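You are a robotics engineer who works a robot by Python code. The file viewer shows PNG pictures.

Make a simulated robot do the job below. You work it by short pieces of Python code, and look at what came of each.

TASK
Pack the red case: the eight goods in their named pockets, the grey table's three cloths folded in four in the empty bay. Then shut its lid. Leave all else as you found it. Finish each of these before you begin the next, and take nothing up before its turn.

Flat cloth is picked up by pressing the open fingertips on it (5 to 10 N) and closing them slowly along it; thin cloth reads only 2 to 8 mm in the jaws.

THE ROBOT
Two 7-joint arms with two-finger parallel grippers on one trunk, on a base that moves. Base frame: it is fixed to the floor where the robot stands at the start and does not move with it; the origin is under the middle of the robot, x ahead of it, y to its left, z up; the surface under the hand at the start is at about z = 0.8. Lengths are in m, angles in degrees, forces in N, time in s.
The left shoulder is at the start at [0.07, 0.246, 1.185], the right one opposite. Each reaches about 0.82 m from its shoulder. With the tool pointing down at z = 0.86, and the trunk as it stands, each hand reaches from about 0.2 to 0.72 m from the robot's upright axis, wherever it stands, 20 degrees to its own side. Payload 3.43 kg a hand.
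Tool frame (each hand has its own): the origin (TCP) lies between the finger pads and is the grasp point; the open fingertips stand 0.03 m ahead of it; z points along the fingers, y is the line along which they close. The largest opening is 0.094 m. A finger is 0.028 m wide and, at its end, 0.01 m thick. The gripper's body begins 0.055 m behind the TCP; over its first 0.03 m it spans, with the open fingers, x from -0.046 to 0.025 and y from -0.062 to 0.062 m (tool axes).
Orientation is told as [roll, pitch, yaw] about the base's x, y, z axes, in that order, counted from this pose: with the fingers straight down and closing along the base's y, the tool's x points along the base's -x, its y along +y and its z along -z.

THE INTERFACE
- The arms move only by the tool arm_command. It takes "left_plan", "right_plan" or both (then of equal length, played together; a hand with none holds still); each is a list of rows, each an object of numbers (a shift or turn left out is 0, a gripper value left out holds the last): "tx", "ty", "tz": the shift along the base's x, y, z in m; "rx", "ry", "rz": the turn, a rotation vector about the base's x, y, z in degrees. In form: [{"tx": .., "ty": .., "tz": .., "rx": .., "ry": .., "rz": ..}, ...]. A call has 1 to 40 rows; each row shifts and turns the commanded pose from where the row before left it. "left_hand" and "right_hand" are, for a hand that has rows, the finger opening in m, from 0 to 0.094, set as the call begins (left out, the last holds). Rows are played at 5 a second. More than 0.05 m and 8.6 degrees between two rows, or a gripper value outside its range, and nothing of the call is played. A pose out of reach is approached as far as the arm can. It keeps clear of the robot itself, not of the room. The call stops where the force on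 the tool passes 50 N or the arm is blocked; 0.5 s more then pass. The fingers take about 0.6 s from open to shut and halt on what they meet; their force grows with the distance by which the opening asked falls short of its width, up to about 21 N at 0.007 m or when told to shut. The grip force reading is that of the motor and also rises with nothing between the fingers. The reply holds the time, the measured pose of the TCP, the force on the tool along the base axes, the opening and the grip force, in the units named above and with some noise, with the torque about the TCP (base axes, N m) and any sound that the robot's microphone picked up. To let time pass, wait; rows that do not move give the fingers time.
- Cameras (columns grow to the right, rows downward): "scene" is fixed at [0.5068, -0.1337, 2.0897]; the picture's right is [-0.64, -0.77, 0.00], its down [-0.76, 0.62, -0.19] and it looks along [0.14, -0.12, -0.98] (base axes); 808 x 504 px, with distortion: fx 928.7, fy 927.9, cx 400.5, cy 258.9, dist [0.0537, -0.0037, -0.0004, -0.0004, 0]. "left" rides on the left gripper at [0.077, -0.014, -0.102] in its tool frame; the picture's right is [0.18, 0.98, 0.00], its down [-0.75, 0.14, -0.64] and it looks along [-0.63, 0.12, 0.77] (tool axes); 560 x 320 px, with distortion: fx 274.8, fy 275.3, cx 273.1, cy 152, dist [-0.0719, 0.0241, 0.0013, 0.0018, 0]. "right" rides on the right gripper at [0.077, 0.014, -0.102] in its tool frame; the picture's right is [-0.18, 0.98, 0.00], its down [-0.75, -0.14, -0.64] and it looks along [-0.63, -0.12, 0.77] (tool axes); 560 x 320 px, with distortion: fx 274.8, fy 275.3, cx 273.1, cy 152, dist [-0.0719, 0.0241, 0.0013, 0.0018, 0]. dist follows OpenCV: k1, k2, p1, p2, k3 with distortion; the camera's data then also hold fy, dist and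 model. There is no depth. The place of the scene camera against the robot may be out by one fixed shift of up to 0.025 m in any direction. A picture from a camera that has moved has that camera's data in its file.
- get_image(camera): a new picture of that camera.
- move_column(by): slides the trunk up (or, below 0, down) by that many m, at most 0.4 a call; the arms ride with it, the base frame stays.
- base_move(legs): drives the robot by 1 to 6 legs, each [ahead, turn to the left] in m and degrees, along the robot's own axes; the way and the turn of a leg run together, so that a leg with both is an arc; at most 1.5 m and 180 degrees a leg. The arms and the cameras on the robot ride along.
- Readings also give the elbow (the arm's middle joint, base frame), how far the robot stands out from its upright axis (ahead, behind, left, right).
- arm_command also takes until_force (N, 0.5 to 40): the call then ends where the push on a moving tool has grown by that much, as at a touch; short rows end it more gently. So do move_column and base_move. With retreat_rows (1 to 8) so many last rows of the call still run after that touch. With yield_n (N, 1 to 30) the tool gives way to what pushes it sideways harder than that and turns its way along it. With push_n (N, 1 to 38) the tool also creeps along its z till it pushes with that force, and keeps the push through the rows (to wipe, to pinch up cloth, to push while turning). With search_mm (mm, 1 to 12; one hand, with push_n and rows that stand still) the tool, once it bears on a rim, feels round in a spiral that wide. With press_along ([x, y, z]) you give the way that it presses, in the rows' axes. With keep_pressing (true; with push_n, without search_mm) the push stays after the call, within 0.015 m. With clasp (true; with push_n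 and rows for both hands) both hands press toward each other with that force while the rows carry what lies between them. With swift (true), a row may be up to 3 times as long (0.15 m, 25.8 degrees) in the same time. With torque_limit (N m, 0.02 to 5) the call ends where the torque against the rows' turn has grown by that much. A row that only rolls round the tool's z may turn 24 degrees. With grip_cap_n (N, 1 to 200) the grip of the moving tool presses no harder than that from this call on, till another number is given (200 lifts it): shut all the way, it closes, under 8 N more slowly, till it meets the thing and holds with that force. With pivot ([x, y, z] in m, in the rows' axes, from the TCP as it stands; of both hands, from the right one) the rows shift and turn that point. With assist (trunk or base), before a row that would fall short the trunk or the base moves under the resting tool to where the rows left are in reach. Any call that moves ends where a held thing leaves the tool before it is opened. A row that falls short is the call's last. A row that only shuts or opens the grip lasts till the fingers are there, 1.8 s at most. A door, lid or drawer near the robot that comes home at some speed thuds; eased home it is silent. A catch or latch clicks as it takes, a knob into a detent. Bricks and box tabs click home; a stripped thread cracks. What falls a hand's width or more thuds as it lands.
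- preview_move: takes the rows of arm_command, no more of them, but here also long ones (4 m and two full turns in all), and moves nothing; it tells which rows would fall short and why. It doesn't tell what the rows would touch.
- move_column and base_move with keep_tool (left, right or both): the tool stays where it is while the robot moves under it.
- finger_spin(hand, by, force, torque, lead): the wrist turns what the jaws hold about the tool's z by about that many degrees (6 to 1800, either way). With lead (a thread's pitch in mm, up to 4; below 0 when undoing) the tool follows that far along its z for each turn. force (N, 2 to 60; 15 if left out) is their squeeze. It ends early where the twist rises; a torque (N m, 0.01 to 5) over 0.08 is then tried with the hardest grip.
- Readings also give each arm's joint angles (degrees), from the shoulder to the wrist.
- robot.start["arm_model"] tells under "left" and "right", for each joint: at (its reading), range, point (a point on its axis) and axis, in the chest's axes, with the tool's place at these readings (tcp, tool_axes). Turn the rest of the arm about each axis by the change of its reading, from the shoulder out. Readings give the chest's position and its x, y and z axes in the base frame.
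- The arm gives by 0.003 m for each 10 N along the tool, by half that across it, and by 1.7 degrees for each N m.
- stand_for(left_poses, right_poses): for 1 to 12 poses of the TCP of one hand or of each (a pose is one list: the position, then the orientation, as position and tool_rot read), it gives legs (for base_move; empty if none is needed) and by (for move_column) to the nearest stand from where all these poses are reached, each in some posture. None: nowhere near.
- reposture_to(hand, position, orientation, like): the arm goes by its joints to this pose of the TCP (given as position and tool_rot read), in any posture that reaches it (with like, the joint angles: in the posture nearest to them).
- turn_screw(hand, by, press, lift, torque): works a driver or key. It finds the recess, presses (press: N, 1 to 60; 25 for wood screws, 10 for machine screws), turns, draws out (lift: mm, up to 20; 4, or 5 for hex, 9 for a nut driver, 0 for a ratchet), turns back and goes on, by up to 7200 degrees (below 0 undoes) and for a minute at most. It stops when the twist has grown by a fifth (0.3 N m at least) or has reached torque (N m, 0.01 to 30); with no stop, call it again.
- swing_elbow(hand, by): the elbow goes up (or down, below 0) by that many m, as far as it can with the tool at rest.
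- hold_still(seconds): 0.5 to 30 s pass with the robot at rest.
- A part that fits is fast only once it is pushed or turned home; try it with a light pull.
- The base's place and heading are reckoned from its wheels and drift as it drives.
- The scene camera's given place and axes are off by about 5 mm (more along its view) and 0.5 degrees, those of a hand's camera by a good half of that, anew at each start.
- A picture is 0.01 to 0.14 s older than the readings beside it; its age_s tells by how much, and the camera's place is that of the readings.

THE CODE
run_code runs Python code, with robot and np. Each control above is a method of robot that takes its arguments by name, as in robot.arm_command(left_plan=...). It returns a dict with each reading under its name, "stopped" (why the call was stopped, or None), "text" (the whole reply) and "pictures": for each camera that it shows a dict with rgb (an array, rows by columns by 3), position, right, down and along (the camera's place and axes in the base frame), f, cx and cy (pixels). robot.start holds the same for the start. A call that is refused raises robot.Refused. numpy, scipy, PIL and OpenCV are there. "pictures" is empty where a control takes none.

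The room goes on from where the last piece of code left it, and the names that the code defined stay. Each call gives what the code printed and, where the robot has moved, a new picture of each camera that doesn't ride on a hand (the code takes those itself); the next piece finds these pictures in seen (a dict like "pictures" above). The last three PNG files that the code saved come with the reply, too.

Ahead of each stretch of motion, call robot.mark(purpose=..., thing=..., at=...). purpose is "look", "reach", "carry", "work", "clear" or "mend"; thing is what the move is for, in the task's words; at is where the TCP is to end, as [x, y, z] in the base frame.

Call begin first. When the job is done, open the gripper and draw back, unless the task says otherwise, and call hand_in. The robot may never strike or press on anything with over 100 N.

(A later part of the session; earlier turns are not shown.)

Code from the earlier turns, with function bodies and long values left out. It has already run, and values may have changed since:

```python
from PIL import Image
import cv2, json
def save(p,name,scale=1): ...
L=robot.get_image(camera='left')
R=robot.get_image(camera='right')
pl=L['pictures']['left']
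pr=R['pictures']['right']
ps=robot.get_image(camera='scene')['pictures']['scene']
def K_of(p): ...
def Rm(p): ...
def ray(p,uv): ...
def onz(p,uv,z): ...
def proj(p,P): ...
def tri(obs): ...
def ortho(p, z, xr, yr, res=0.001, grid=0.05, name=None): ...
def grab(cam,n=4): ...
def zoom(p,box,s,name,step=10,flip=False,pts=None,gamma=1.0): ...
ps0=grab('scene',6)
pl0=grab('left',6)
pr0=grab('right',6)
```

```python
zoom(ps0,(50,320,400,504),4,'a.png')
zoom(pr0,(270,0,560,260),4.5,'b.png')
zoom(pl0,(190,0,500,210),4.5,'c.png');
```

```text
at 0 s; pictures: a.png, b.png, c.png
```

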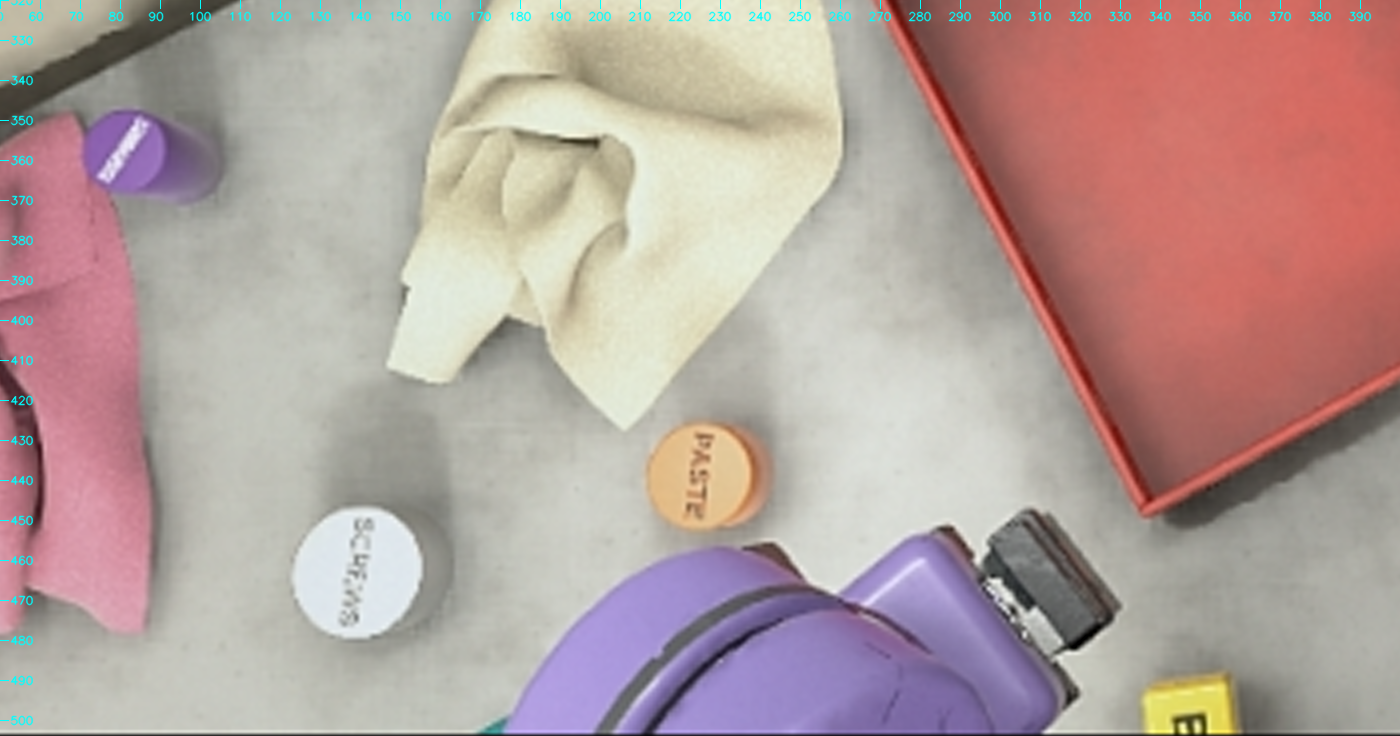

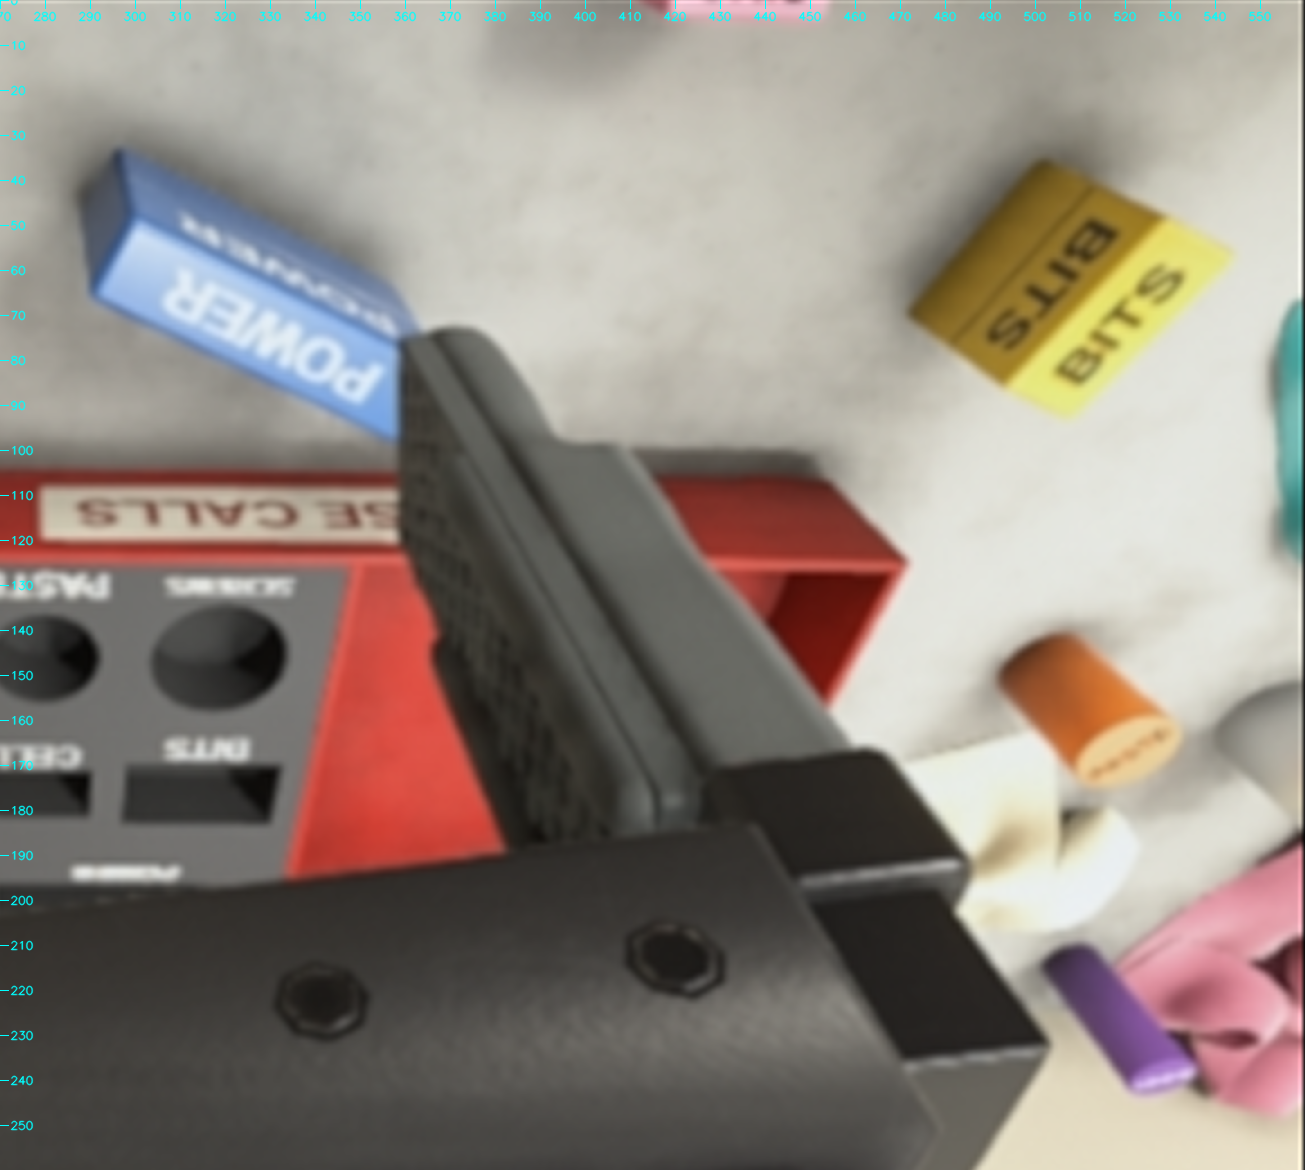

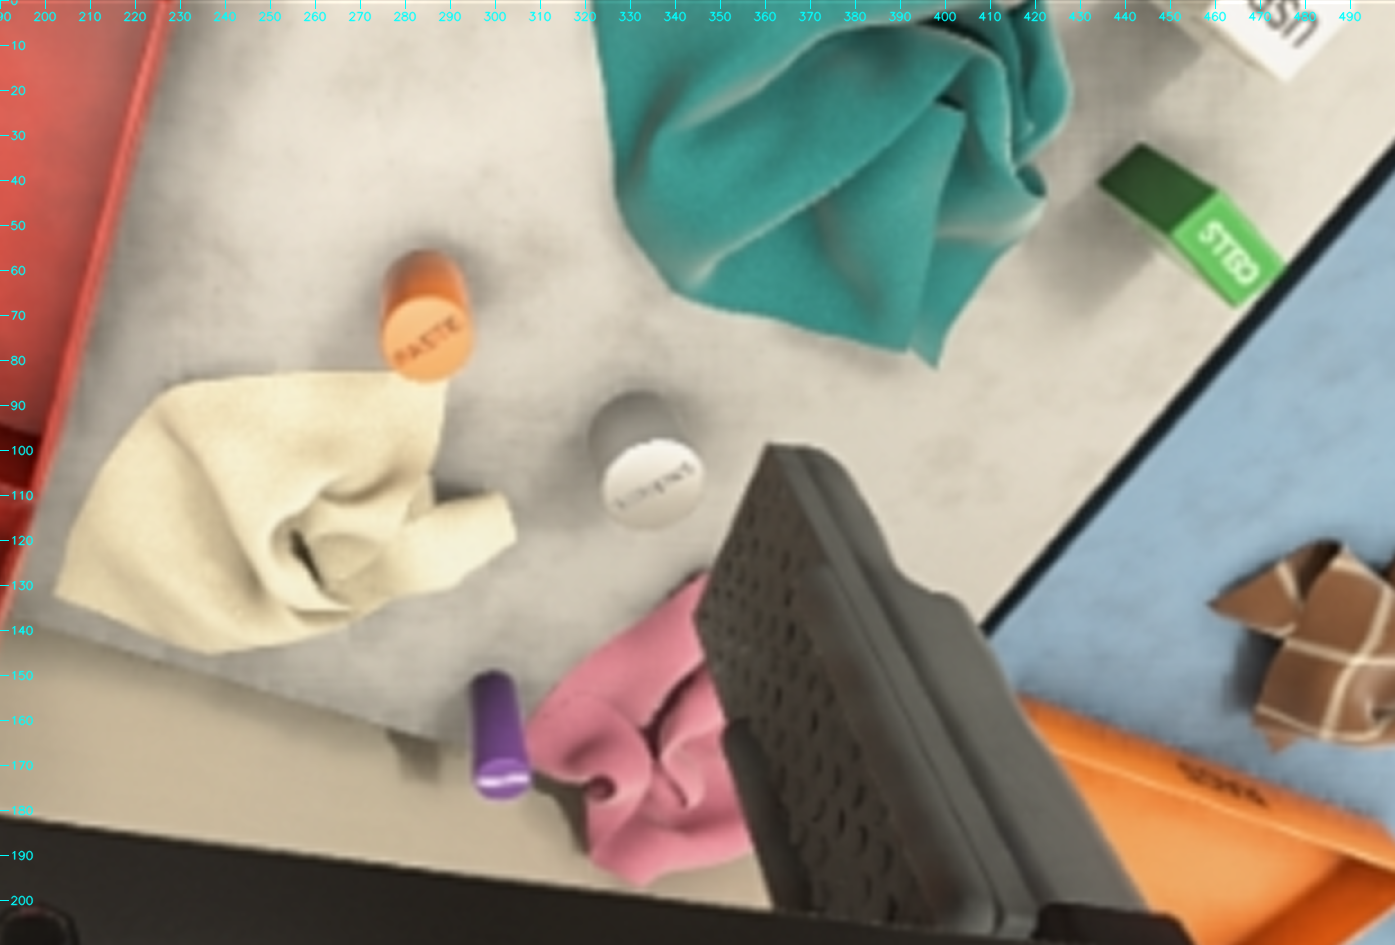

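```python
from scipy.optimize import least_squares
from scipy.spatial.transform import Rotation as Rot
np.set_printoptions(precision=4,suppress=True,linewidth=160)
OBS=[] # (cam name, picture, point name, uv)
def add(cam,p,x0,y0,s,d):
    for k,(X,Y) in d.items(): OBS.append((cam,p,k,np.array([x0+X/s,y0+Y/s])))
add('scene',ps0,370,180,5,dict(pPOWER_FL=(131,435),pPOWER_FR=(447,265),pPOWER_NR=(494,346),pPOWER_NL=(176,517),
 pUSB_FL=(500,228),pUSB_FR=(640,155),pUSB_NR=(694,249),pUSB_NL=(553,324),
 pBITS_FL=(227,625),pBITS_FR=(403,531),pBITS_NR=(456,628),pBITS_NL=(279,722),
 pCELLS_FL=(446,522),pCELLS_FR=(600,440),pCELLS_NR=(642,513),pCELLS_NL=(488,596),
 pSIMS_FL=(645,424),pSIMS_FR=(772,356),pSIMS_NR=(809,416),pSIMS_NL=(678,485),
 pSCREWS=(451,824),pPASTE=(635,724),pSWABS=(811,628),cNR=(1028,692)))
add('right',pr0,200,90,7,dict(pBITS_NR=(686,563),pBITS_NL=(927,562),pBITS_FL=(911,651),pBITS_FR=(679,648),
 pCELLS_NR=(423,572),pCELLS_NL=(633,571),pCELLS_FL=(629,639),pCELLS_FR=(423,638),
 pSIMS_NR=(189,576),pSIMS_NL=(362,575),pSIMS_FL=(366,632),pSIMS_FR=(194,631),pUSB_NR=(227,740),pUSB_NL=(406,741),pPOWER_NR=(480,746),
 pSCREWS=(830,395),pPASTE=(558,395),pSWABS=(293,395),cNR=(62,228)))
add('left',pl0,0,0,6,dict(pPOWER_NR=(161,178),pPOWER_FR=(178,271),pPOWER_FL=(559,392),pPOWER_NL=(557,307),pBITS_FR=(341,114),pBITS_FL=(566,190),pBITS_NL=(562,73),pCELLS_FL=(288,83),pUSB_NL=(80,142),pUSB_FL=(105,255)))
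add('scene',ps0,50,320,4,dict(SWABS=(124,152),SCREWS=(357,572),PASTE=(700,475),cr1=(625,431),cNL=(1146,518),cr2=(387,367)))
add('right',pr0,270,0,4.5,dict(PASTE=(1126,751),SWABS=(1162,1075),cNL=(909,562)))
add('left',pl0,190,0,4.5,dict(PASTE=(427,338),SCREWS=(653,483),SWABS=(502,779),cr2=(517,538)))
def corrected(p,cam,par):
    # par: shift(3) in camera axes, rotvec(3) in camera axes
    R=Rm(p); q=dict(p)
    q['position']=np.array(p['position'])+R.T@par[:3]
    R2=Rot.from_rotvec(par[3:]).as_matrix().T@R
    q['right'],q['down'],q['along']=R2
    return q
CAL={'scene':np.zeros(6),'left':np.zeros(6),'right':np.zeros(6)}
def bundle(flat=lambda n:n.startswith('p'),fixed={},verbose=True):
    from collections import Counter
    cnt=Counter(o[2] for o in OBS)
    names=[n for n in cnt if cnt[n]>=2 or flat(n)]
    X0=[]
    for n in names:
        ob=[(o[1],o[3]) for o in OBS if o[2]==n]
        X0.append(tri(ob)[0] if len(ob)>1 else onz(ob[0][0],ob[0][1],0.83))
    cams=list(CAL)
    x0=np.r_[np.zeros(18),0.83,np.array(X0).ravel()]
    groups={}
    for o in OBS:
        if o[2] in names: groups.setdefault(id(o[1]),[]).append(o)
    def res(x):
        r=[]
        P=dict(zip(names,x[19:].reshape(-1,3)))
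        for g in groups.values():
            c=g[0][0]; q=corrected(g[0][1],c,x[6*cams.index(c):6*cams.index(c)+6])
            uv=proj(q,np.array([P[o[2]] for o in g]))
            r.append(((uv-np.array([o[3] for o in g]))/0.4).ravel())
        for i,c in enumerate(cams):
            sp,sr=(0.015,np.radians(0.5)) if c=='scene' else (0.002,np.radians(0.25))
            r.append(x[6*i:6*i+3]/sp); r.append(x[6*i+3:6*i+6]/sr)
        r.append(np.array([(P[n][2]-x[18])/0.0002 for n in names if flat(n)]))
        for n,(v,s) in fixed.items():
            if n in P: r.append(np.nan_to_num((P[n]-np.array(v,float))/s))
        return np.concatenate(r)
    s=least_squares(res,x0,loss='soft_l1',f_scale=2)
    for i,c in enumerate(cams): CAL[c]=s.x[6*i:6*i+6]
    P=dict(zip(names,s.x[19:].reshape(-1,3)))
    if verbose:
        print('rms',np.sqrt(np.mean(s.fun**2)),'zfoam',s.x[18])
        for c in cams: print(c,CAL[c][:3],np.degrees(CAL[c][3:]))
    return P
P=bundle()
for n in P: print(n,P[n])
def C(p,cam): return corrected(p,cam,CAL[cam])
print(C(ps0,'scene')['position']-ps0['position'])
```

```text
rms 0.38937878898753875 zfoam 0.8479567156904347
scene [0.0042 0.0015 0.0147] [ 0.064   0.1987 -0.3572]
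left [-0.0002  0.0014 -0.0007] [-0.1649  0.0761  0.0549]
right [ 0.0001 -0.0012  0.0005] [ 0.2665 -0.069  -0.021 ]
pPOWER_FL [ 0.6778 -0.278   0.848 ]
pPOWER_FR [ 0.66   -0.3738  0.8479]
pPOWER_NR [ 0.6351 -0.3691  0.848 ]
pPOWER_NL [ 0.653  -0.2733  0.848 ]
pUSB_FL [ 0.6587 -0.3916  0.848 ]
pUSB_FR [ 0.6504 -0.4341  0.848 ]
pUSB_NR [ 0.6215 -0.4285  0.848 ]
pUSB_NL [ 0.6294 -0.386   0.848 ]
pBITS_FL [ 0.6215 -0.2651  0.8479]
pBITS_FR [ 0.6113 -0.3178  0.8479]
pBITS_NR [ 0.5828 -0.3124  0.848 ]
pBITS_NL [ 0.5928 -0.2599  0.848 ]
pCELLS_FL [ 0.6059 -0.3286  0.8479]
pCELLS_FR [ 0.597  -0.3748  0.8479]
pCELLS_NR [ 0.5752 -0.3705  0.848 ]
pCELLS_NL [ 0.5838 -0.3244  0.848 ]
pSIMS_FL [ 0.5927 -0.3871  0.8479]
pSIMS_FR [ 0.5853 -0.4257  0.8479]
pSIMS_NR [ 0.5671 -0.4222  0.848 ]
pSIMS_NL [ 0.5745 -0.3834  0.848 ]
pSCREWS [ 0.5429 -0.2777  0.8479]
pPASTE [ 0.5326 -0.3325  0.8479]
pSWABS [ 0.5226 -0.3857  0.8479]
cNR [ 0.4736 -0.4187  0.8491]
SWABS [0.8394 0.1145 0.8635]
SCREWS [0.6882 0.1401 0.8401]
PASTE [0.6418 0.036  0.8474]
cNL [ 0.5402 -0.0672  0.8508]
cr2 [0.7395 0.0991 0.8155]
[-0.0017 -0.004  -0.0147]
at 0 s; pictures: none, as the robot has not moved
```

```python
def vertz(p,uv,xy):
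    d=ray(p,uv)[0];o=np.array(p['position'])
    t=np.dot(np.array(xy[:2])-o[:2],d[:2])/np.dot(d[:2],d[:2]); return o+t*d
S0,L0,R0=C(ps0,'scene'),C(pl0,'left'),C(pr0,'right')
print(vertz(R0,(215,104.3),P['cNR']),vertz(R0,(453.8,106.2),P['cNL']))
def z2(x0,y0,s,pts): return np.array(pts,float)/s+[x0,y0]
zoom(ps0,(450,395,560,450),10,'a.png')
zoom(ps0,(190,70,520,330),4,'b.png')
for n in ['POWER','USB','BITS','CELLS','SIMS']:
    c=np.array([P['p%s_%s'%(n,k)] for k in ['FL','FR','NR','NL']])
    u=(c[0]-c[1]+c[3]-c[2])/2; v=(c[0]-c[3]+c[1]-c[2])/2
    print(n,c.mean(0),np.linalg.norm(u).round(4),np.linalg.norm(v).round(4),np.degrees(np.arctan2(-u[0],u[1])).round(2))
for n,(X,Y,r) in dict(SCREWS=(451,824,83),PASTE=(635,724,67),SWABS=(811,628,54)).items():
    a=onz(S0,z2(370,180,5,[(X-r,Y),(X+r,Y)]),0.848); print(n,np.linalg.norm(a[0]-a[1]))
for n,(X,Y,r) in dict(SCREWS=(357,572,66),PASTE=(700,475,53),SWABS=(124,152,41)).items():
    a=onz(S0,z2(50,320,4,[(X,Y-r),(X,Y+r)]),P[n][2]); print('good',n,np.linalg.norm(a[0]-a[1]))
```

```text
[ 0.4737 -0.4185  0.8006] [ 0.5401 -0.0672  0.801 ]
POWER [ 0.6564 -0.3236  0.848 ] 0.0974 0.0253 -10.55
USB [ 0.64  -0.41   0.848] 0.0433 0.0297 -10.82
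BITS [ 0.6021 -0.2888  0.848 ] 0.0535 0.0291 -10.89
CELLS [ 0.5905 -0.3496  0.848 ] 0.047 0.0223 -10.73
SIMS [ 0.5799 -0.4046  0.848 ] 0.0394 0.0185 -10.81
SCREWS 0.04386449833753677
PASTE 0.03553689168720109
SWABS 0.02872693861881837
good SCREWS 0.04149269603656329
good PASTE 0.03354423546472902
good SWABS 0.026453668476817505
at 0 s; pictures: a.png, b.png
```

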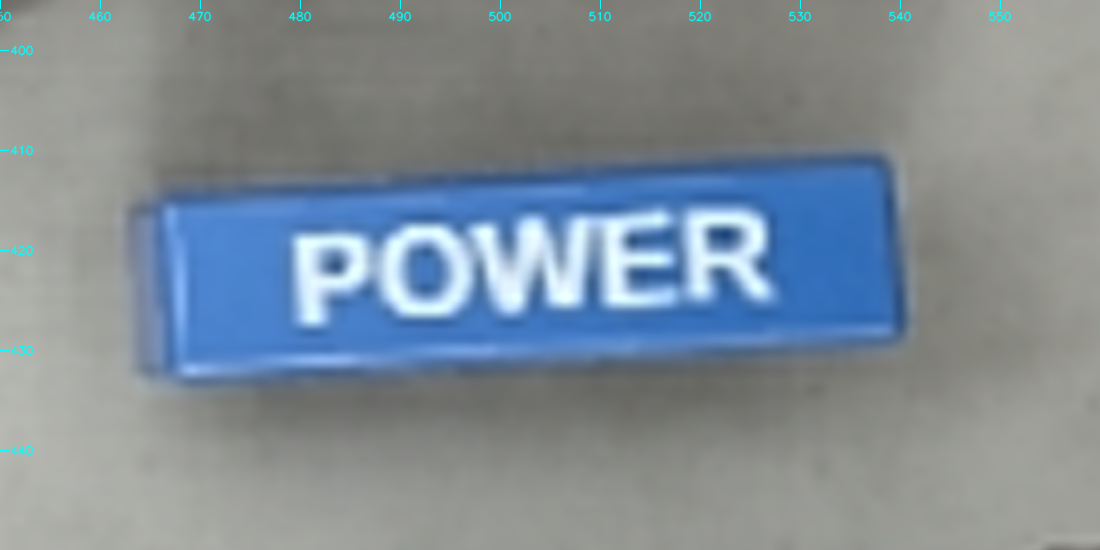

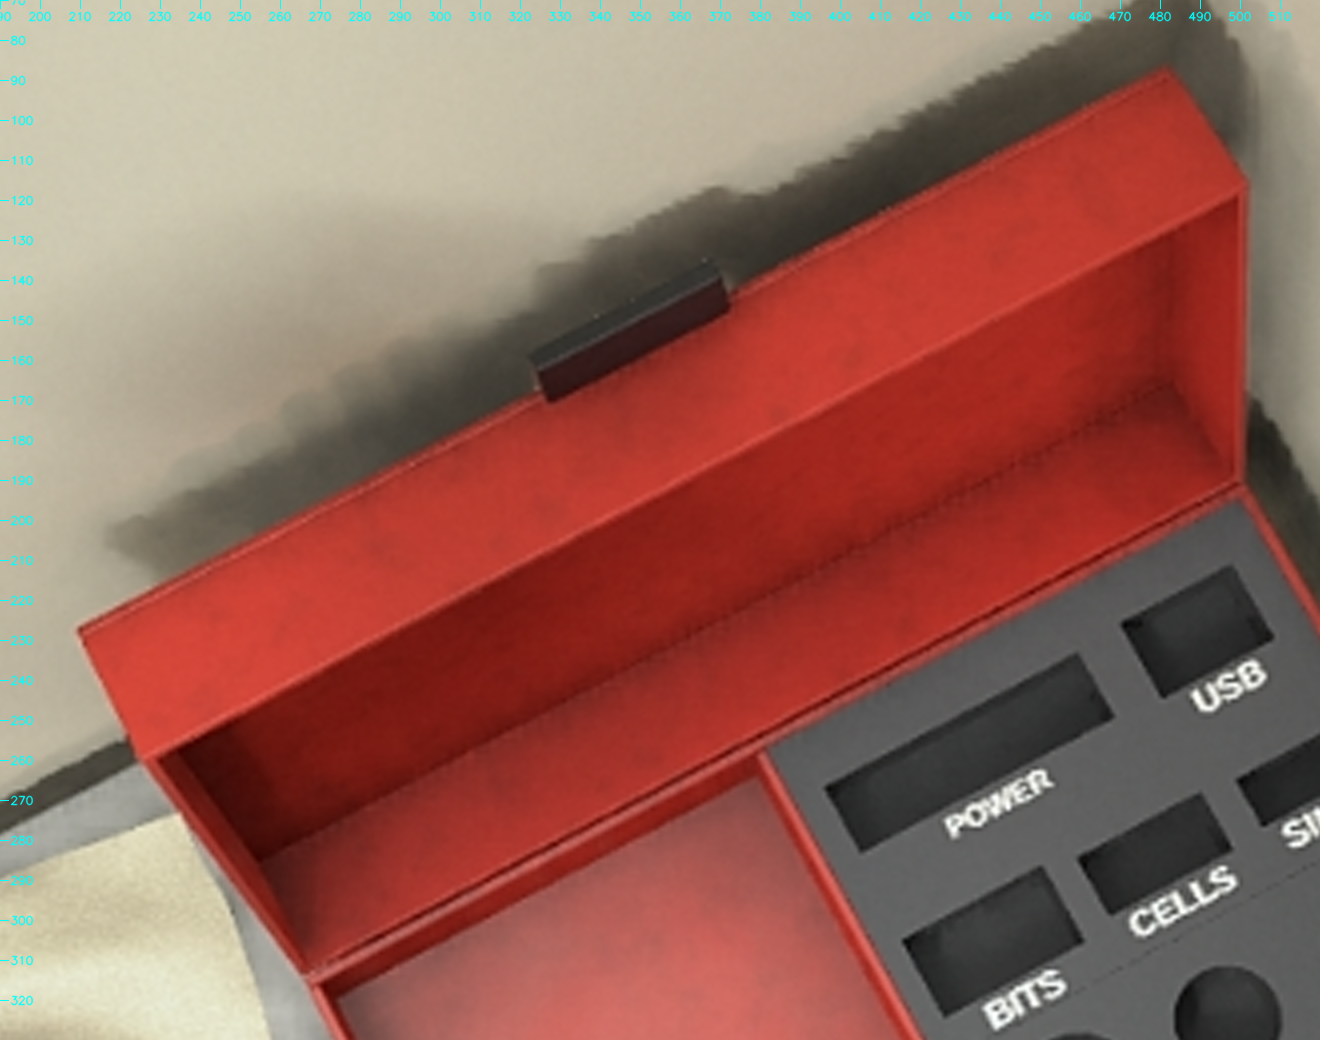

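```python
YAW=-10.75
ev=np.array([np.cos(np.radians(YAW)),np.sin(np.radians(YAW)),0]); eu=np.array([-ev[1],ev[0],0]); ez=np.array([0,0,1.])
TB=np.array([ev,eu,ez])
def T(X): return np.array(X)@TB.T   # base -> (v,u,z)
def B(X): return np.array(X)@TB     # (v,u,z) -> base
def onplane(p,uv,n,d):
    r=ray(p,uv);o=np.array(p['position']);t=(d-o@n)/(r@n);X=o+r*t[:,None]
    return X[0] if np.ndim(uv)==1 else X
for n in P: 
    if not n[-3]=='_': print(n,T(P[n]))
for n in ['POWER','USB','BITS','CELLS','SIMS']:
    print(n,T(np.mean([P['p%s_%s'%(n,k)] for k in ['FL','FR','NR','NL']],0)))
print('hinge',T(onz(S0,z2(190,70,4,[(308,978),(1243,485)]),0.85)))
uL=T(P['cNL'])[1];uR=T(P['cNR'])[1]
print('lid L',T(onplane(S0,z2(190,70,4,[(146,763),(77,629)]),eu,uL)))
print('lid R',T(onplane(S0,z2(190,70,4,[(1249,184),(1168,66)]),eu,uR)))
print('table back',T(onz(S0,np.array([(10,1+357),(100,322),(200,270)]),0.8)))
print('table right',T(onz(S0,np.array([(580,328),(612,393)]),0.8)))
def planeimg(p,org,a,b,ar,br,res):
    A,Bb=np.meshgrid(np.arange(ar[0],ar[1],res),np.arange(br[1],br[0],-res))
    X=org+A[...,None]*a+Bb[...,None]*b
    uv=np.nan_to_num(proj(p,X),nan=-10).astype(np.float32)
    return cv2.remap(np.asarray(p['rgb']).astype(np.uint8),uv[...,0],uv[...,1],cv2.INTER_CUBIC)
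rows=[]
for vw in [0.87,0.885,0.90,0.915]:
    a=planeimg(S0,ev*vw,-eu,ez,(-0.45,-0.1),(0.7,0.92),0.0008); b=planeimg(L0,ev*vw,-eu,ez,(-0.45,-0.1),(0.7,0.92),0.0008)
    rows.append(np.hstack([a,b]))
Image.fromarray(np.vstack(rows)).save('a.png')
im=ps0['rgb'].astype(float); g=im.mean(2); 
e=np.clip((cv2.GaussianBlur(g,(0,0),1.0)-150)*4,0,255).astype(np.uint8)
Image.fromarray(e).resize((1616,1008)).save('b.png')
zoom(ps0,(500,380,808,504),5,'c.png',gamma=0.7);
```

```text
pSCREWS [ 0.5851 -0.1715  0.8479]
pPASTE [ 0.5852 -0.2273  0.8479]
pSWABS [ 0.5854 -0.2814  0.8479]
cNR [ 0.5434 -0.323   0.8491]
SWABS [0.8033 0.269  0.8635]
SCREWS [0.65   0.266  0.8401]
PASTE [0.6238 0.1551 0.8474]
cNL [0.5432 0.0348 0.8508]
cr2 [0.708  0.2353 0.8155]
POWER [ 0.7053 -0.1954  0.848 ]
USB [ 0.7053 -0.2835  0.848 ]
BITS [ 0.6454 -0.1714  0.848 ]
CELLS [ 0.6453 -0.2333  0.848 ]
SIMS [ 0.6452 -0.2893  0.848 ]
hinge [[ 0.7422  0.0345  0.85  ]
 [ 0.742  -0.3216  0.85  ]]
lid L [[0.7829 0.0348 1.0462]
 [0.8271 0.0348 1.0448]]
lid R [[ 0.7847 -0.323   1.0446]
 [ 0.8307 -0.323   1.0333]]
table back [[0.8633 0.3686 0.8   ]
 [0.8505 0.2424 0.8   ]
 [0.851  0.091  0.8   ]]
table right [[ 0.5299 -0.3329  0.8   ]
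 [ 0.4331 -0.326   0.8   ]]
at 0 s; pictures: a.png, b.png, c.png
```

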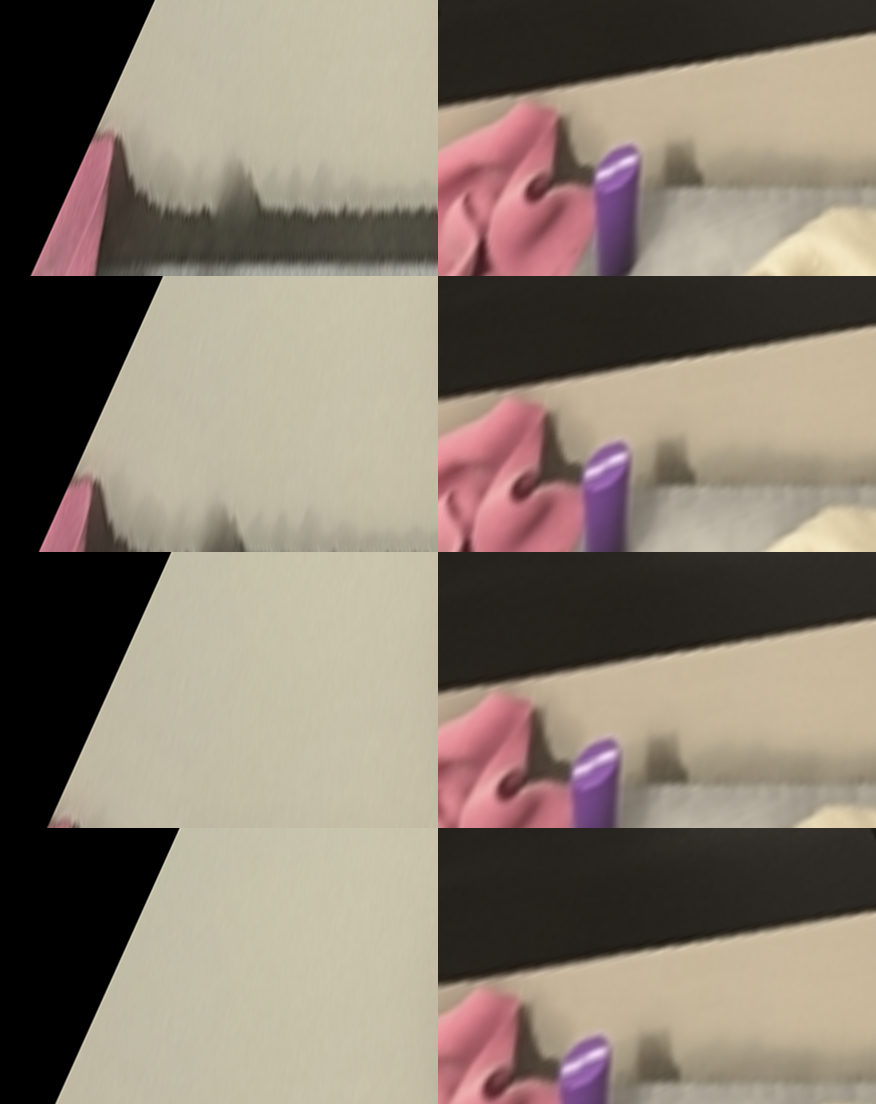

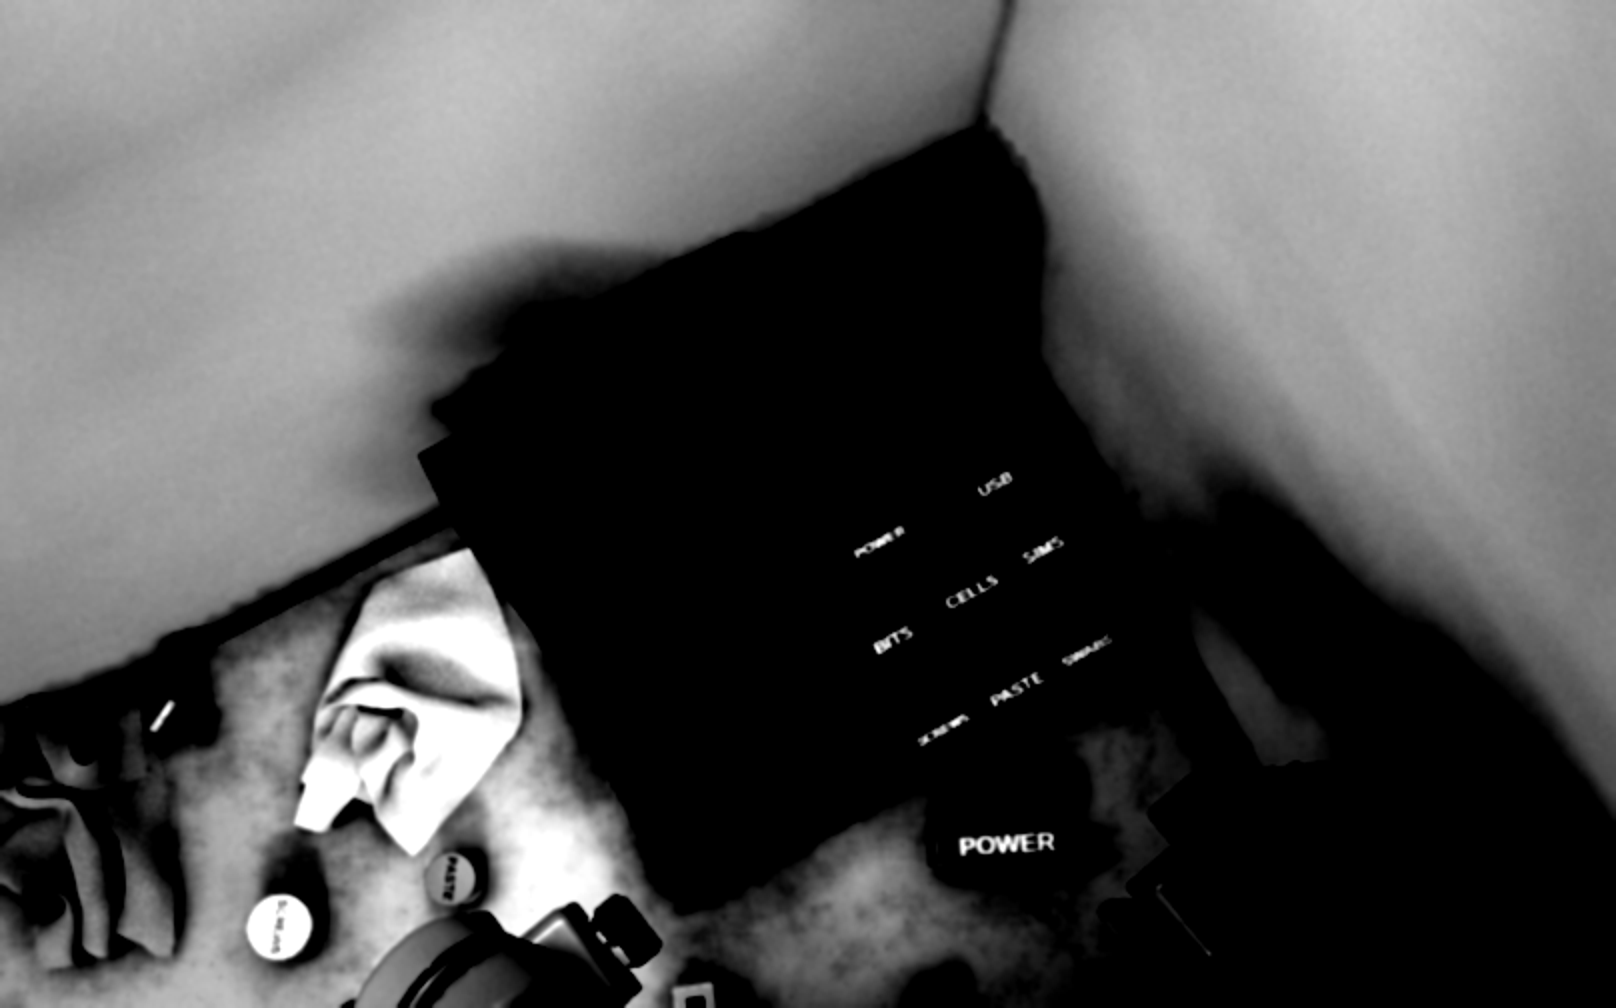

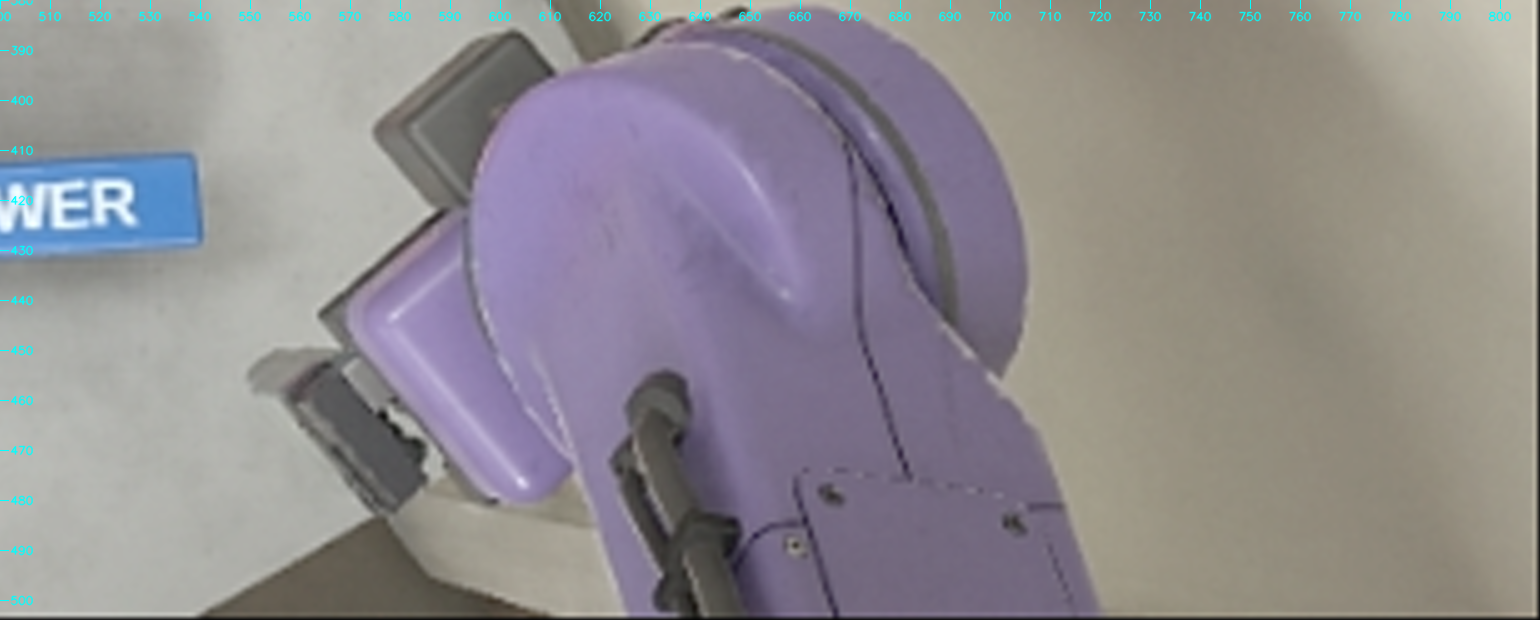

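```python
print('corner',T(onplane(S0,np.array([(493,55),(504.5,0)]),ev,0.871)))
print('floor line',T(onz(S0,z2(500,380,5,[(430,577),(555,617),(385,520)]),0.0)))
print('table front',T(onz(S0,z2(500,380,5,[(200,615),(385,520)]),0.8)))
print('table right',T(onz(S0,z2(500,380,5,[(548,0),(582,58)]),0.8)))
print('table right (R)',T(onz(R0,np.array([(194,10),(207,100)]),0.8)))
tcp=np.array([0.3676,-0.3107,1.0551])
for z in [0.08,0.11,0.14]:
    print('grey box',z,(onz(S0,z2(500,380,5,[(373,132),(512,30),(440,210),(555,75)]),tcp[2]+z)-tcp)[:,:2].round(3).tolist())
print('body',(onz(S0,z2(500,380,5,[(350,320),(520,503),(320,315)]),tcp[2]+0.09)-tcp)[:,:2].round(3).tolist())
print('wrist',(onz(S0,z2(500,380,5,[(470,230),(1027,280),(800,8),(520,100),(960,100)]),tcp[2]+0.19)-tcp)[:,:2].round(3).tolist())
R_0=np.diag([-1.,1,-1])
def Rtool(rpy): return Rot.from_euler('xyz',rpy,degrees=True).as_matrix()@R_0
def rpy_of(R): return Rot.from_matrix(R@R_0.T).as_euler('xyz',degrees=True)
r=robot.preview_move(right_plan=[dict(tx=0.06,ty=0.06,tz=-0.2,rz=-125)])
print(r)
for X in [[0.64,-0.41,0.88],[0.84,0.115,0.87],[1.0,0.1,0.87],[1.3,0.1,0.87]]:
    print(robot.stand_for(right_poses=[X+[0,0,-100]]))
```

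```text
corner [[ 0.871  -0.365   0.9958]
 [ 0.871  -0.3614  1.1454]]
floor line [[ 0.2163 -0.3423  0.    ]
 [ 0.1766 -0.3811  0.    ]
 [ 0.246  -0.3374  0.    ]]
table front [[ 0.3545 -0.1675  0.8   ]
 [ 0.3524 -0.2232  0.8   ]]
table right [[ 0.4497 -0.3321  0.8   ]
 [ 0.4319 -0.3322  0.8   ]]
table right (R) [[ 0.4142 -0.3323  0.8   ]
 [ 0.5366 -0.3339  0.8   ]]
grey box 0.08 [[0.048, 0.017], [0.045, -0.018], [0.028, 0.016], [0.033, -0.019]]
grey box 0.11 [[0.05, 0.022], [0.048, -0.012], [0.031, 0.021], [0.037, -0.013]]
grey box 0.14 [[0.053, 0.027], [0.051, -0.006], [0.035, 0.026], [0.04, -0.007]]
body [[0.024, 0.046], [-0.023, 0.043], [0.028, 0.05]]
wrist [[0.035, 0.033], [-0.033, -0.037], [0.027, -0.038], [0.046, 0.011], [-0.002, -0.049]]
{'stopped': None, 'text': 'every row is in reach', 'every row is in reach': '', 'pictures': {}}
{'stopped': None, 'text': 'legs: [[0.15, 0.0]]\nby: 0.0', 'legs': [[0.15, 0.0]], 'by': 0.0, 'pictures': {}}
{'stopped': None, 'text': 'legs: [[0.0, 11.3], [0.3824, 0.0], [0.0, -11.3]]\nby: 0.0', 'legs': [[0.0, 11.3], [0.3824, 0.0], [0.0, -11.3]], 'by': 0.0, 'pictures': {}}
{'stopped': None, 'text': 'legs: [[0.0, 33.7], [0.2704, 0.0], [0.0, 26.3]]\nby: -0.1', 'legs': [[0.0, 33.7], [0.2704, 0.0], [0.0, 26.3]], 'by': -0.1, 'pictures': {}}
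{'stopped': None, 'text': 'legs: None\nby: None', 'legs': None, 'by': None, 'pictures': {}}
at 0 s; pictures: scene
```

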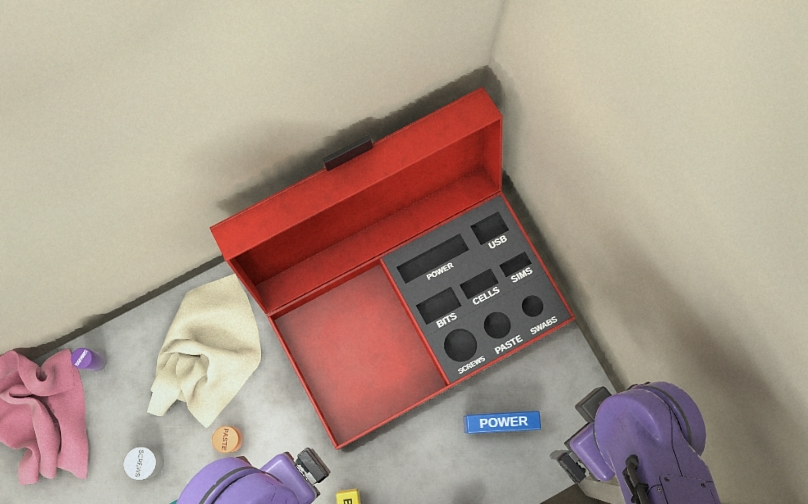

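```python
from scipy.spatial.transform import Slerp
st=dict(robot.start)
def upd(r,show=True,hands=('left','right')):
    for k,v in r.items():
        if k not in('pictures',): st[k]=v
    if show:
        if r.get('stopped'): print('STOPPED:',r['stopped'])
        known=('time_s','left_','right_','trunk travel','robot x','stands out','chest')
        extra=[l for l in r['text'].split('\n') if not l.startswith(known)]
        if extra: print(' | '.join(extra))
        for h in hands:
            print(h,'t',st['time_s'],'vuz',T(st[h+'_position']),'rot',st[h+'_tool_rot'],'F',st[h+'_ft_force'],'w',st[h+'_grip_width'],'gf',st[h+'_grip_force'],'elbow vuz',T(st[h+'_elbow']).round(3),'q',st[h+'_joint angles'])
    return r
def cur(h): return np.array(st[h+'_position'],float),Rtool(st[h+'_tool_rot'])
def dense(p0,R0,wps,blend=0.04):
    # wps: list of (pos,R or None); returns dense positions, rotations
    ps=[np.array(p0,float)];Rs=[R0]
    for w in wps:
        ps.append(np.array(w[0],float)); Rs.append(Rs[-1] if w[1] is None else w[1])
    n=len(ps); 
    seg=[max(np.linalg.norm(ps[i+1]-ps[i]),Rot.from_matrix(Rs[i+1]@Rs[i].T).magnitude()*0.33,1e-6) for i in range(n-1)]
    s=np.r_[0,np.cumsum(seg)]
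    sl=Slerp(s,Rot.from_matrix(np.array(Rs)))
    t=np.linspace(0,s[-1],400)
    lin=lambda x:np.stack([np.interp(x,s,[p[k] for p in ps]) for k in range(3)],-1)
    X=lin(t)
    for i in range(1,n-1):
        b=min(blend,seg[i-1]*0.5,seg[i]*0.5)
        m=(t>s[i]-b)&(t<s[i]+b)
        if m.any():
            a=((t[m]-(s[i]-b))/(2*b))[:,None]
            X[m]=(1-a)**2*lin(s[i]-b)+2*a*(1-a)*ps[i]+a*a*lin(s[i]+b)
    return t,X,sl
def plan(h,wps,step=0.04,n=None,blend=0.04,start=None,ease=True):
    p0,R0=start if start is not None else cur(h)
    t,X,sl=dense(p0,R0,wps,blend)
    L=t[-1]
    if n is None: n=max(1,int(np.ceil(L/step))+(2 if ease and L>0.02 else 0))
    w=np.ones(n)
    if ease and n>=4: w[0]=0.45;w[1]=0.85;w[-1]=0.3;w[-2]=0.7
    ss=np.r_[0,np.cumsum(w)]/w.sum()*L; ss=np.clip(ss,0,L)
    Pp=np.stack([np.interp(ss,t,X[:,k]) for k in range(3)],-1); Rr=sl(ss)
    rows=[]
    for i in range(n):
        d=Pp[i+1]-Pp[i]; rv=np.degrees((Rr[i+1]*Rr[i].inv()).as_rotvec())
        rows.append(dict(tx=float(d[0]),ty=float(d[1]),tz=float(d[2]),rx=float(rv[0]),ry=float(rv[1]),rz=float(rv[2])))
    return rows
def go(h,wps,grip=None,step=0.04,blend=0.04,still=0,show=True,check=True,ease=True,**kw):
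    rows=plan(h,wps,step,blend=blend,ease=ease)+[dict(tx=0.)]*still
    assert len(rows)<=40,len(rows)
    if check:
        pv=robot.preview_move(**{h+'_plan':rows})
        if 'every row is in reach' not in pv['text']:
            print('PREVIEW:',pv['text']); raise RuntimeError('preview')
    a={h+'_plan':rows}
    if grip is not None: a[h+'_hand']=float(grip)
    return upd(robot.arm_command(**a,**kw),show,(h,))
def pv(h,wps,start=None):
    rows=plan(h,wps,0.045)
    return robot.preview_move(**{h+'_plan':rows})['text']
def RT(yaw,pitch=0,roll=0):
    # yaw relative to the table axes; pitch about the hand's own closing axis (+ = fingers swing away from the camera side)
    return Rot.from_euler('z',yaw+YAW,degrees=True).as_matrix()@Rot.from_euler('xy',[roll,-pitch],degrees=True).as_matrix()@R_0
def view(p,name,s=2):
    im=Image.fromarray(np.asarray(p['rgb']).astype(np.uint8)); im=im.resize((im.width*s,im.height*s),Image.BICUBIC); im.save(name)
tg=np.array([0.31,0.40,1.08])
robot.mark(purpose='look',thing='room for the base at the grey table',at=tg.tolist())
go('left',[([0.45,0.25,1.13],Rtool([0,0,-45])),(tg,Rtool([0,0,-85]))])
pl1=grab('left'); view(pl1,'a.png',3)
print(st['stands out'])
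```

```text
left joints allow a turn about the tool's z of: [190.0, -180.0]
left t 3.6 vuz [0.2296 0.451  1.0799] rot [0.3, -0.1, -84.8] F [-0.8, -0.1, -0.6] w 0.094 gf 0.1 elbow vuz [-0.058  0.524  1.111] q [147.1, 110.6, 57.5, 135.0, -13.4, -162.8, 19.2]
[0.42, 0.27, 0.6, 0.37]
at 4 s; pictures: scene, a.png
```

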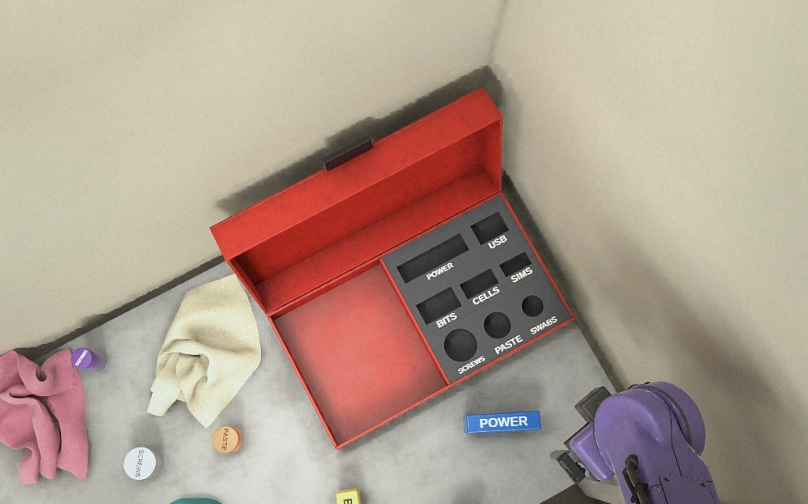

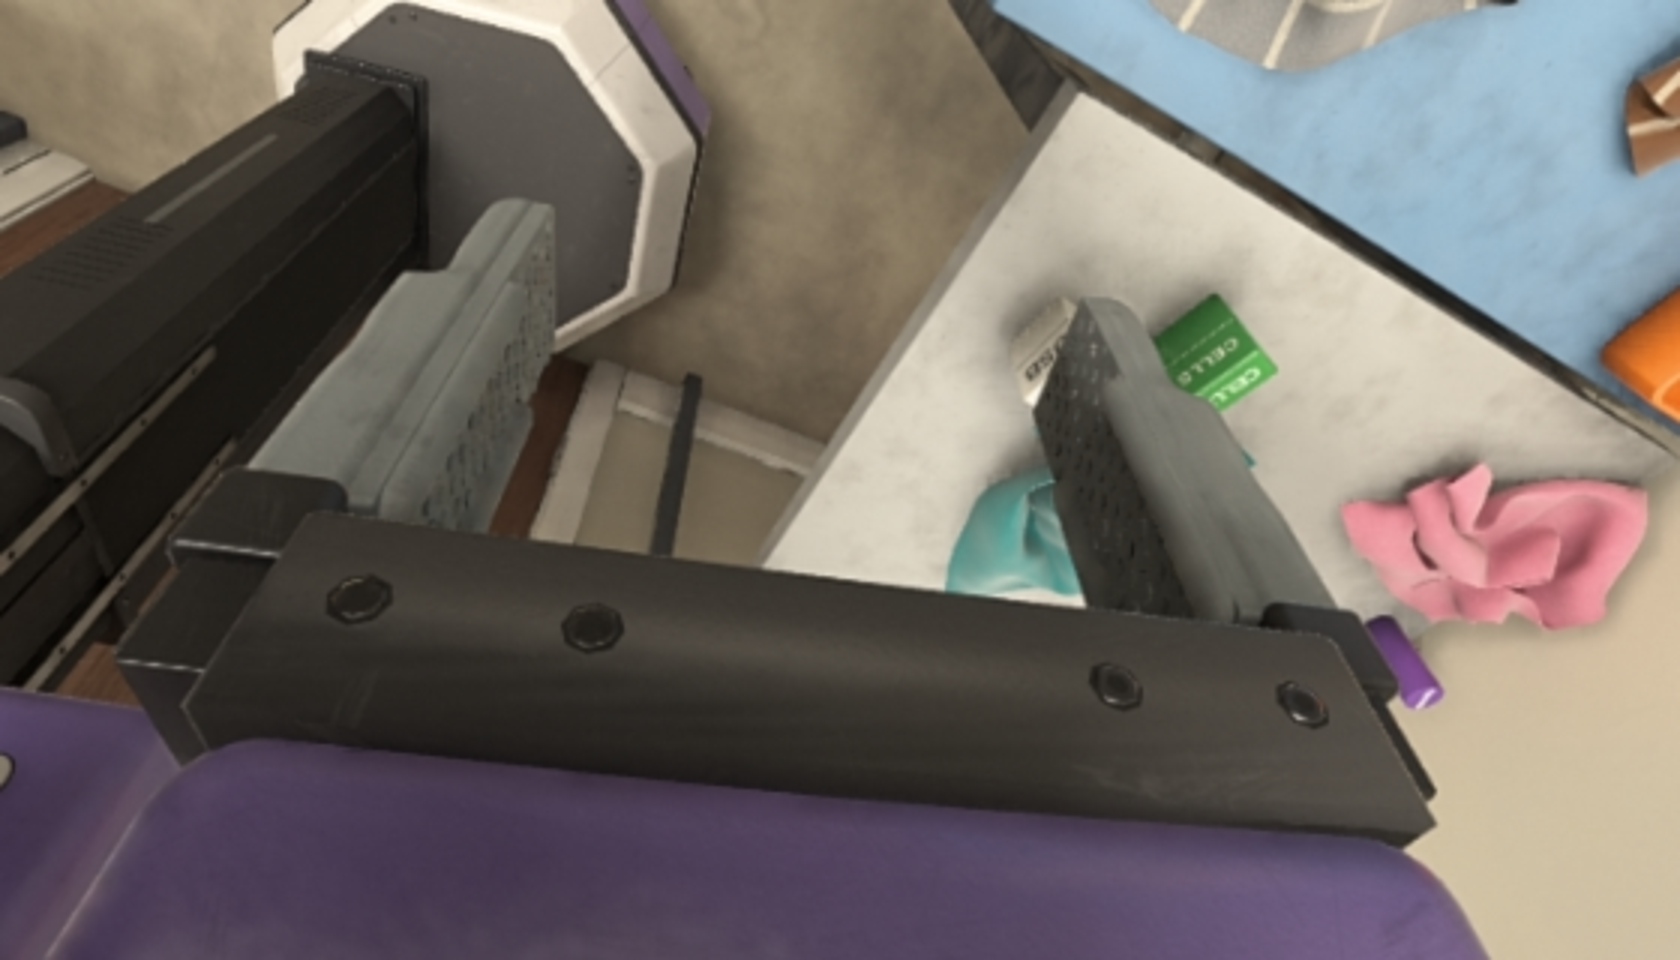

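```python
L1=C(pl1,'left'); print(L1['position'])
f3=lambda pts:(np.array(pts,float)+0.5)/3-0.5
for z in [0.2,0.25,0.3,0.35]:
    print(z,'top plate',onz(L1,f3([(405,3),(552,42),(640,165),(625,292)]),z)[:,:2].round(3).tolist(),'col',onz(L1,f3([(305,52),(428,77),(428,265)]),z)[:,:2].round(3).tolist())
    print('   outer',onz(L1,f3([(712,115),(672,290),(555,352)]),z-0.1)[:,:2].round(3).tolist())
print('leg foot',T(onz(L1,f3([(693,375)]),0)))
print('wall foot',T(onz(L1,f3([(630,370),(828,443),(588,365)]),0)))
print('blue leg',T(onz(L1,f3([(1030,130),(950,0)]),0)))
print('table corner',T(onz(L1,f3([(1080,92),(765,567),(1680,460),(995,8)]),0.8)))
print('CELLS',T(onz(L1,f3([(1213,293),(1155,337)]),0.8)), T(onz(L0,z2(190,0,4.5,[(1140,143),(1099,182)]),0.8)))
ortho(L1,0.8,(0.3,1.0),(0.0,0.7),0.0007,name='a.png');
```

```text
[0.2883 0.4761 1.1818]
0.2 top plate [[-0.094, 0.178], [0.066, 0.178], [0.182, 0.063], [0.188, -0.115]] col [[-0.208, 0.098], [-0.07, 0.104], [-0.072, -0.143]]
   outer [[0.252, 0.111], [0.244, -0.154], [0.084, -0.31]]
0.25 top plate [[-0.075, 0.194], [0.078, 0.193], [0.188, 0.084], [0.193, -0.085]] col [[-0.182, 0.117], [-0.052, 0.123], [-0.054, -0.112]]
   outer [[0.253, 0.128], [0.246, -0.125], [0.094, -0.274]]
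0.3 top plate [[-0.055, 0.209], [0.089, 0.208], [0.193, 0.105], [0.198, -0.055]] col [[-0.157, 0.136], [-0.033, 0.142], [-0.036, -0.08]]
   outer [[0.255, 0.145], [0.248, -0.096], [0.103, -0.237]]
0.35 top plate [[-0.036, 0.224], [0.1, 0.224], [0.199, 0.126], [0.203, -0.025]] col [[-0.132, 0.155], [-0.015, 0.161], [-0.017, -0.048]]
   outer [[0.257, 0.162], [0.25, -0.067], [0.113, -0.201]]
leg foot [[ 0.3659 -0.3042  0.    ]]
wall foot [[ 0.2638 -0.3427  0.    ]
 [ 0.6453 -0.3363  0.    ]
 [ 0.1948 -0.3648  0.    ]]
blue leg [[0.6422 0.3053 0.    ]
 [0.4503 0.3978 0.    ]]
table corner [[0.3492 0.476  0.8   ]
 [0.351  0.1274 0.8   ]
 [0.8362 0.4759 0.8   ]
 [0.2957 0.4875 0.8   ]]
CELLS [[0.4759 0.4261 0.8   ]
 [0.4665 0.3907 0.8   ]] [[0.4701 0.3825 0.8   ]
 [0.4876 0.3781 0.8   ]]
at 4 s; pictures: a.png
```

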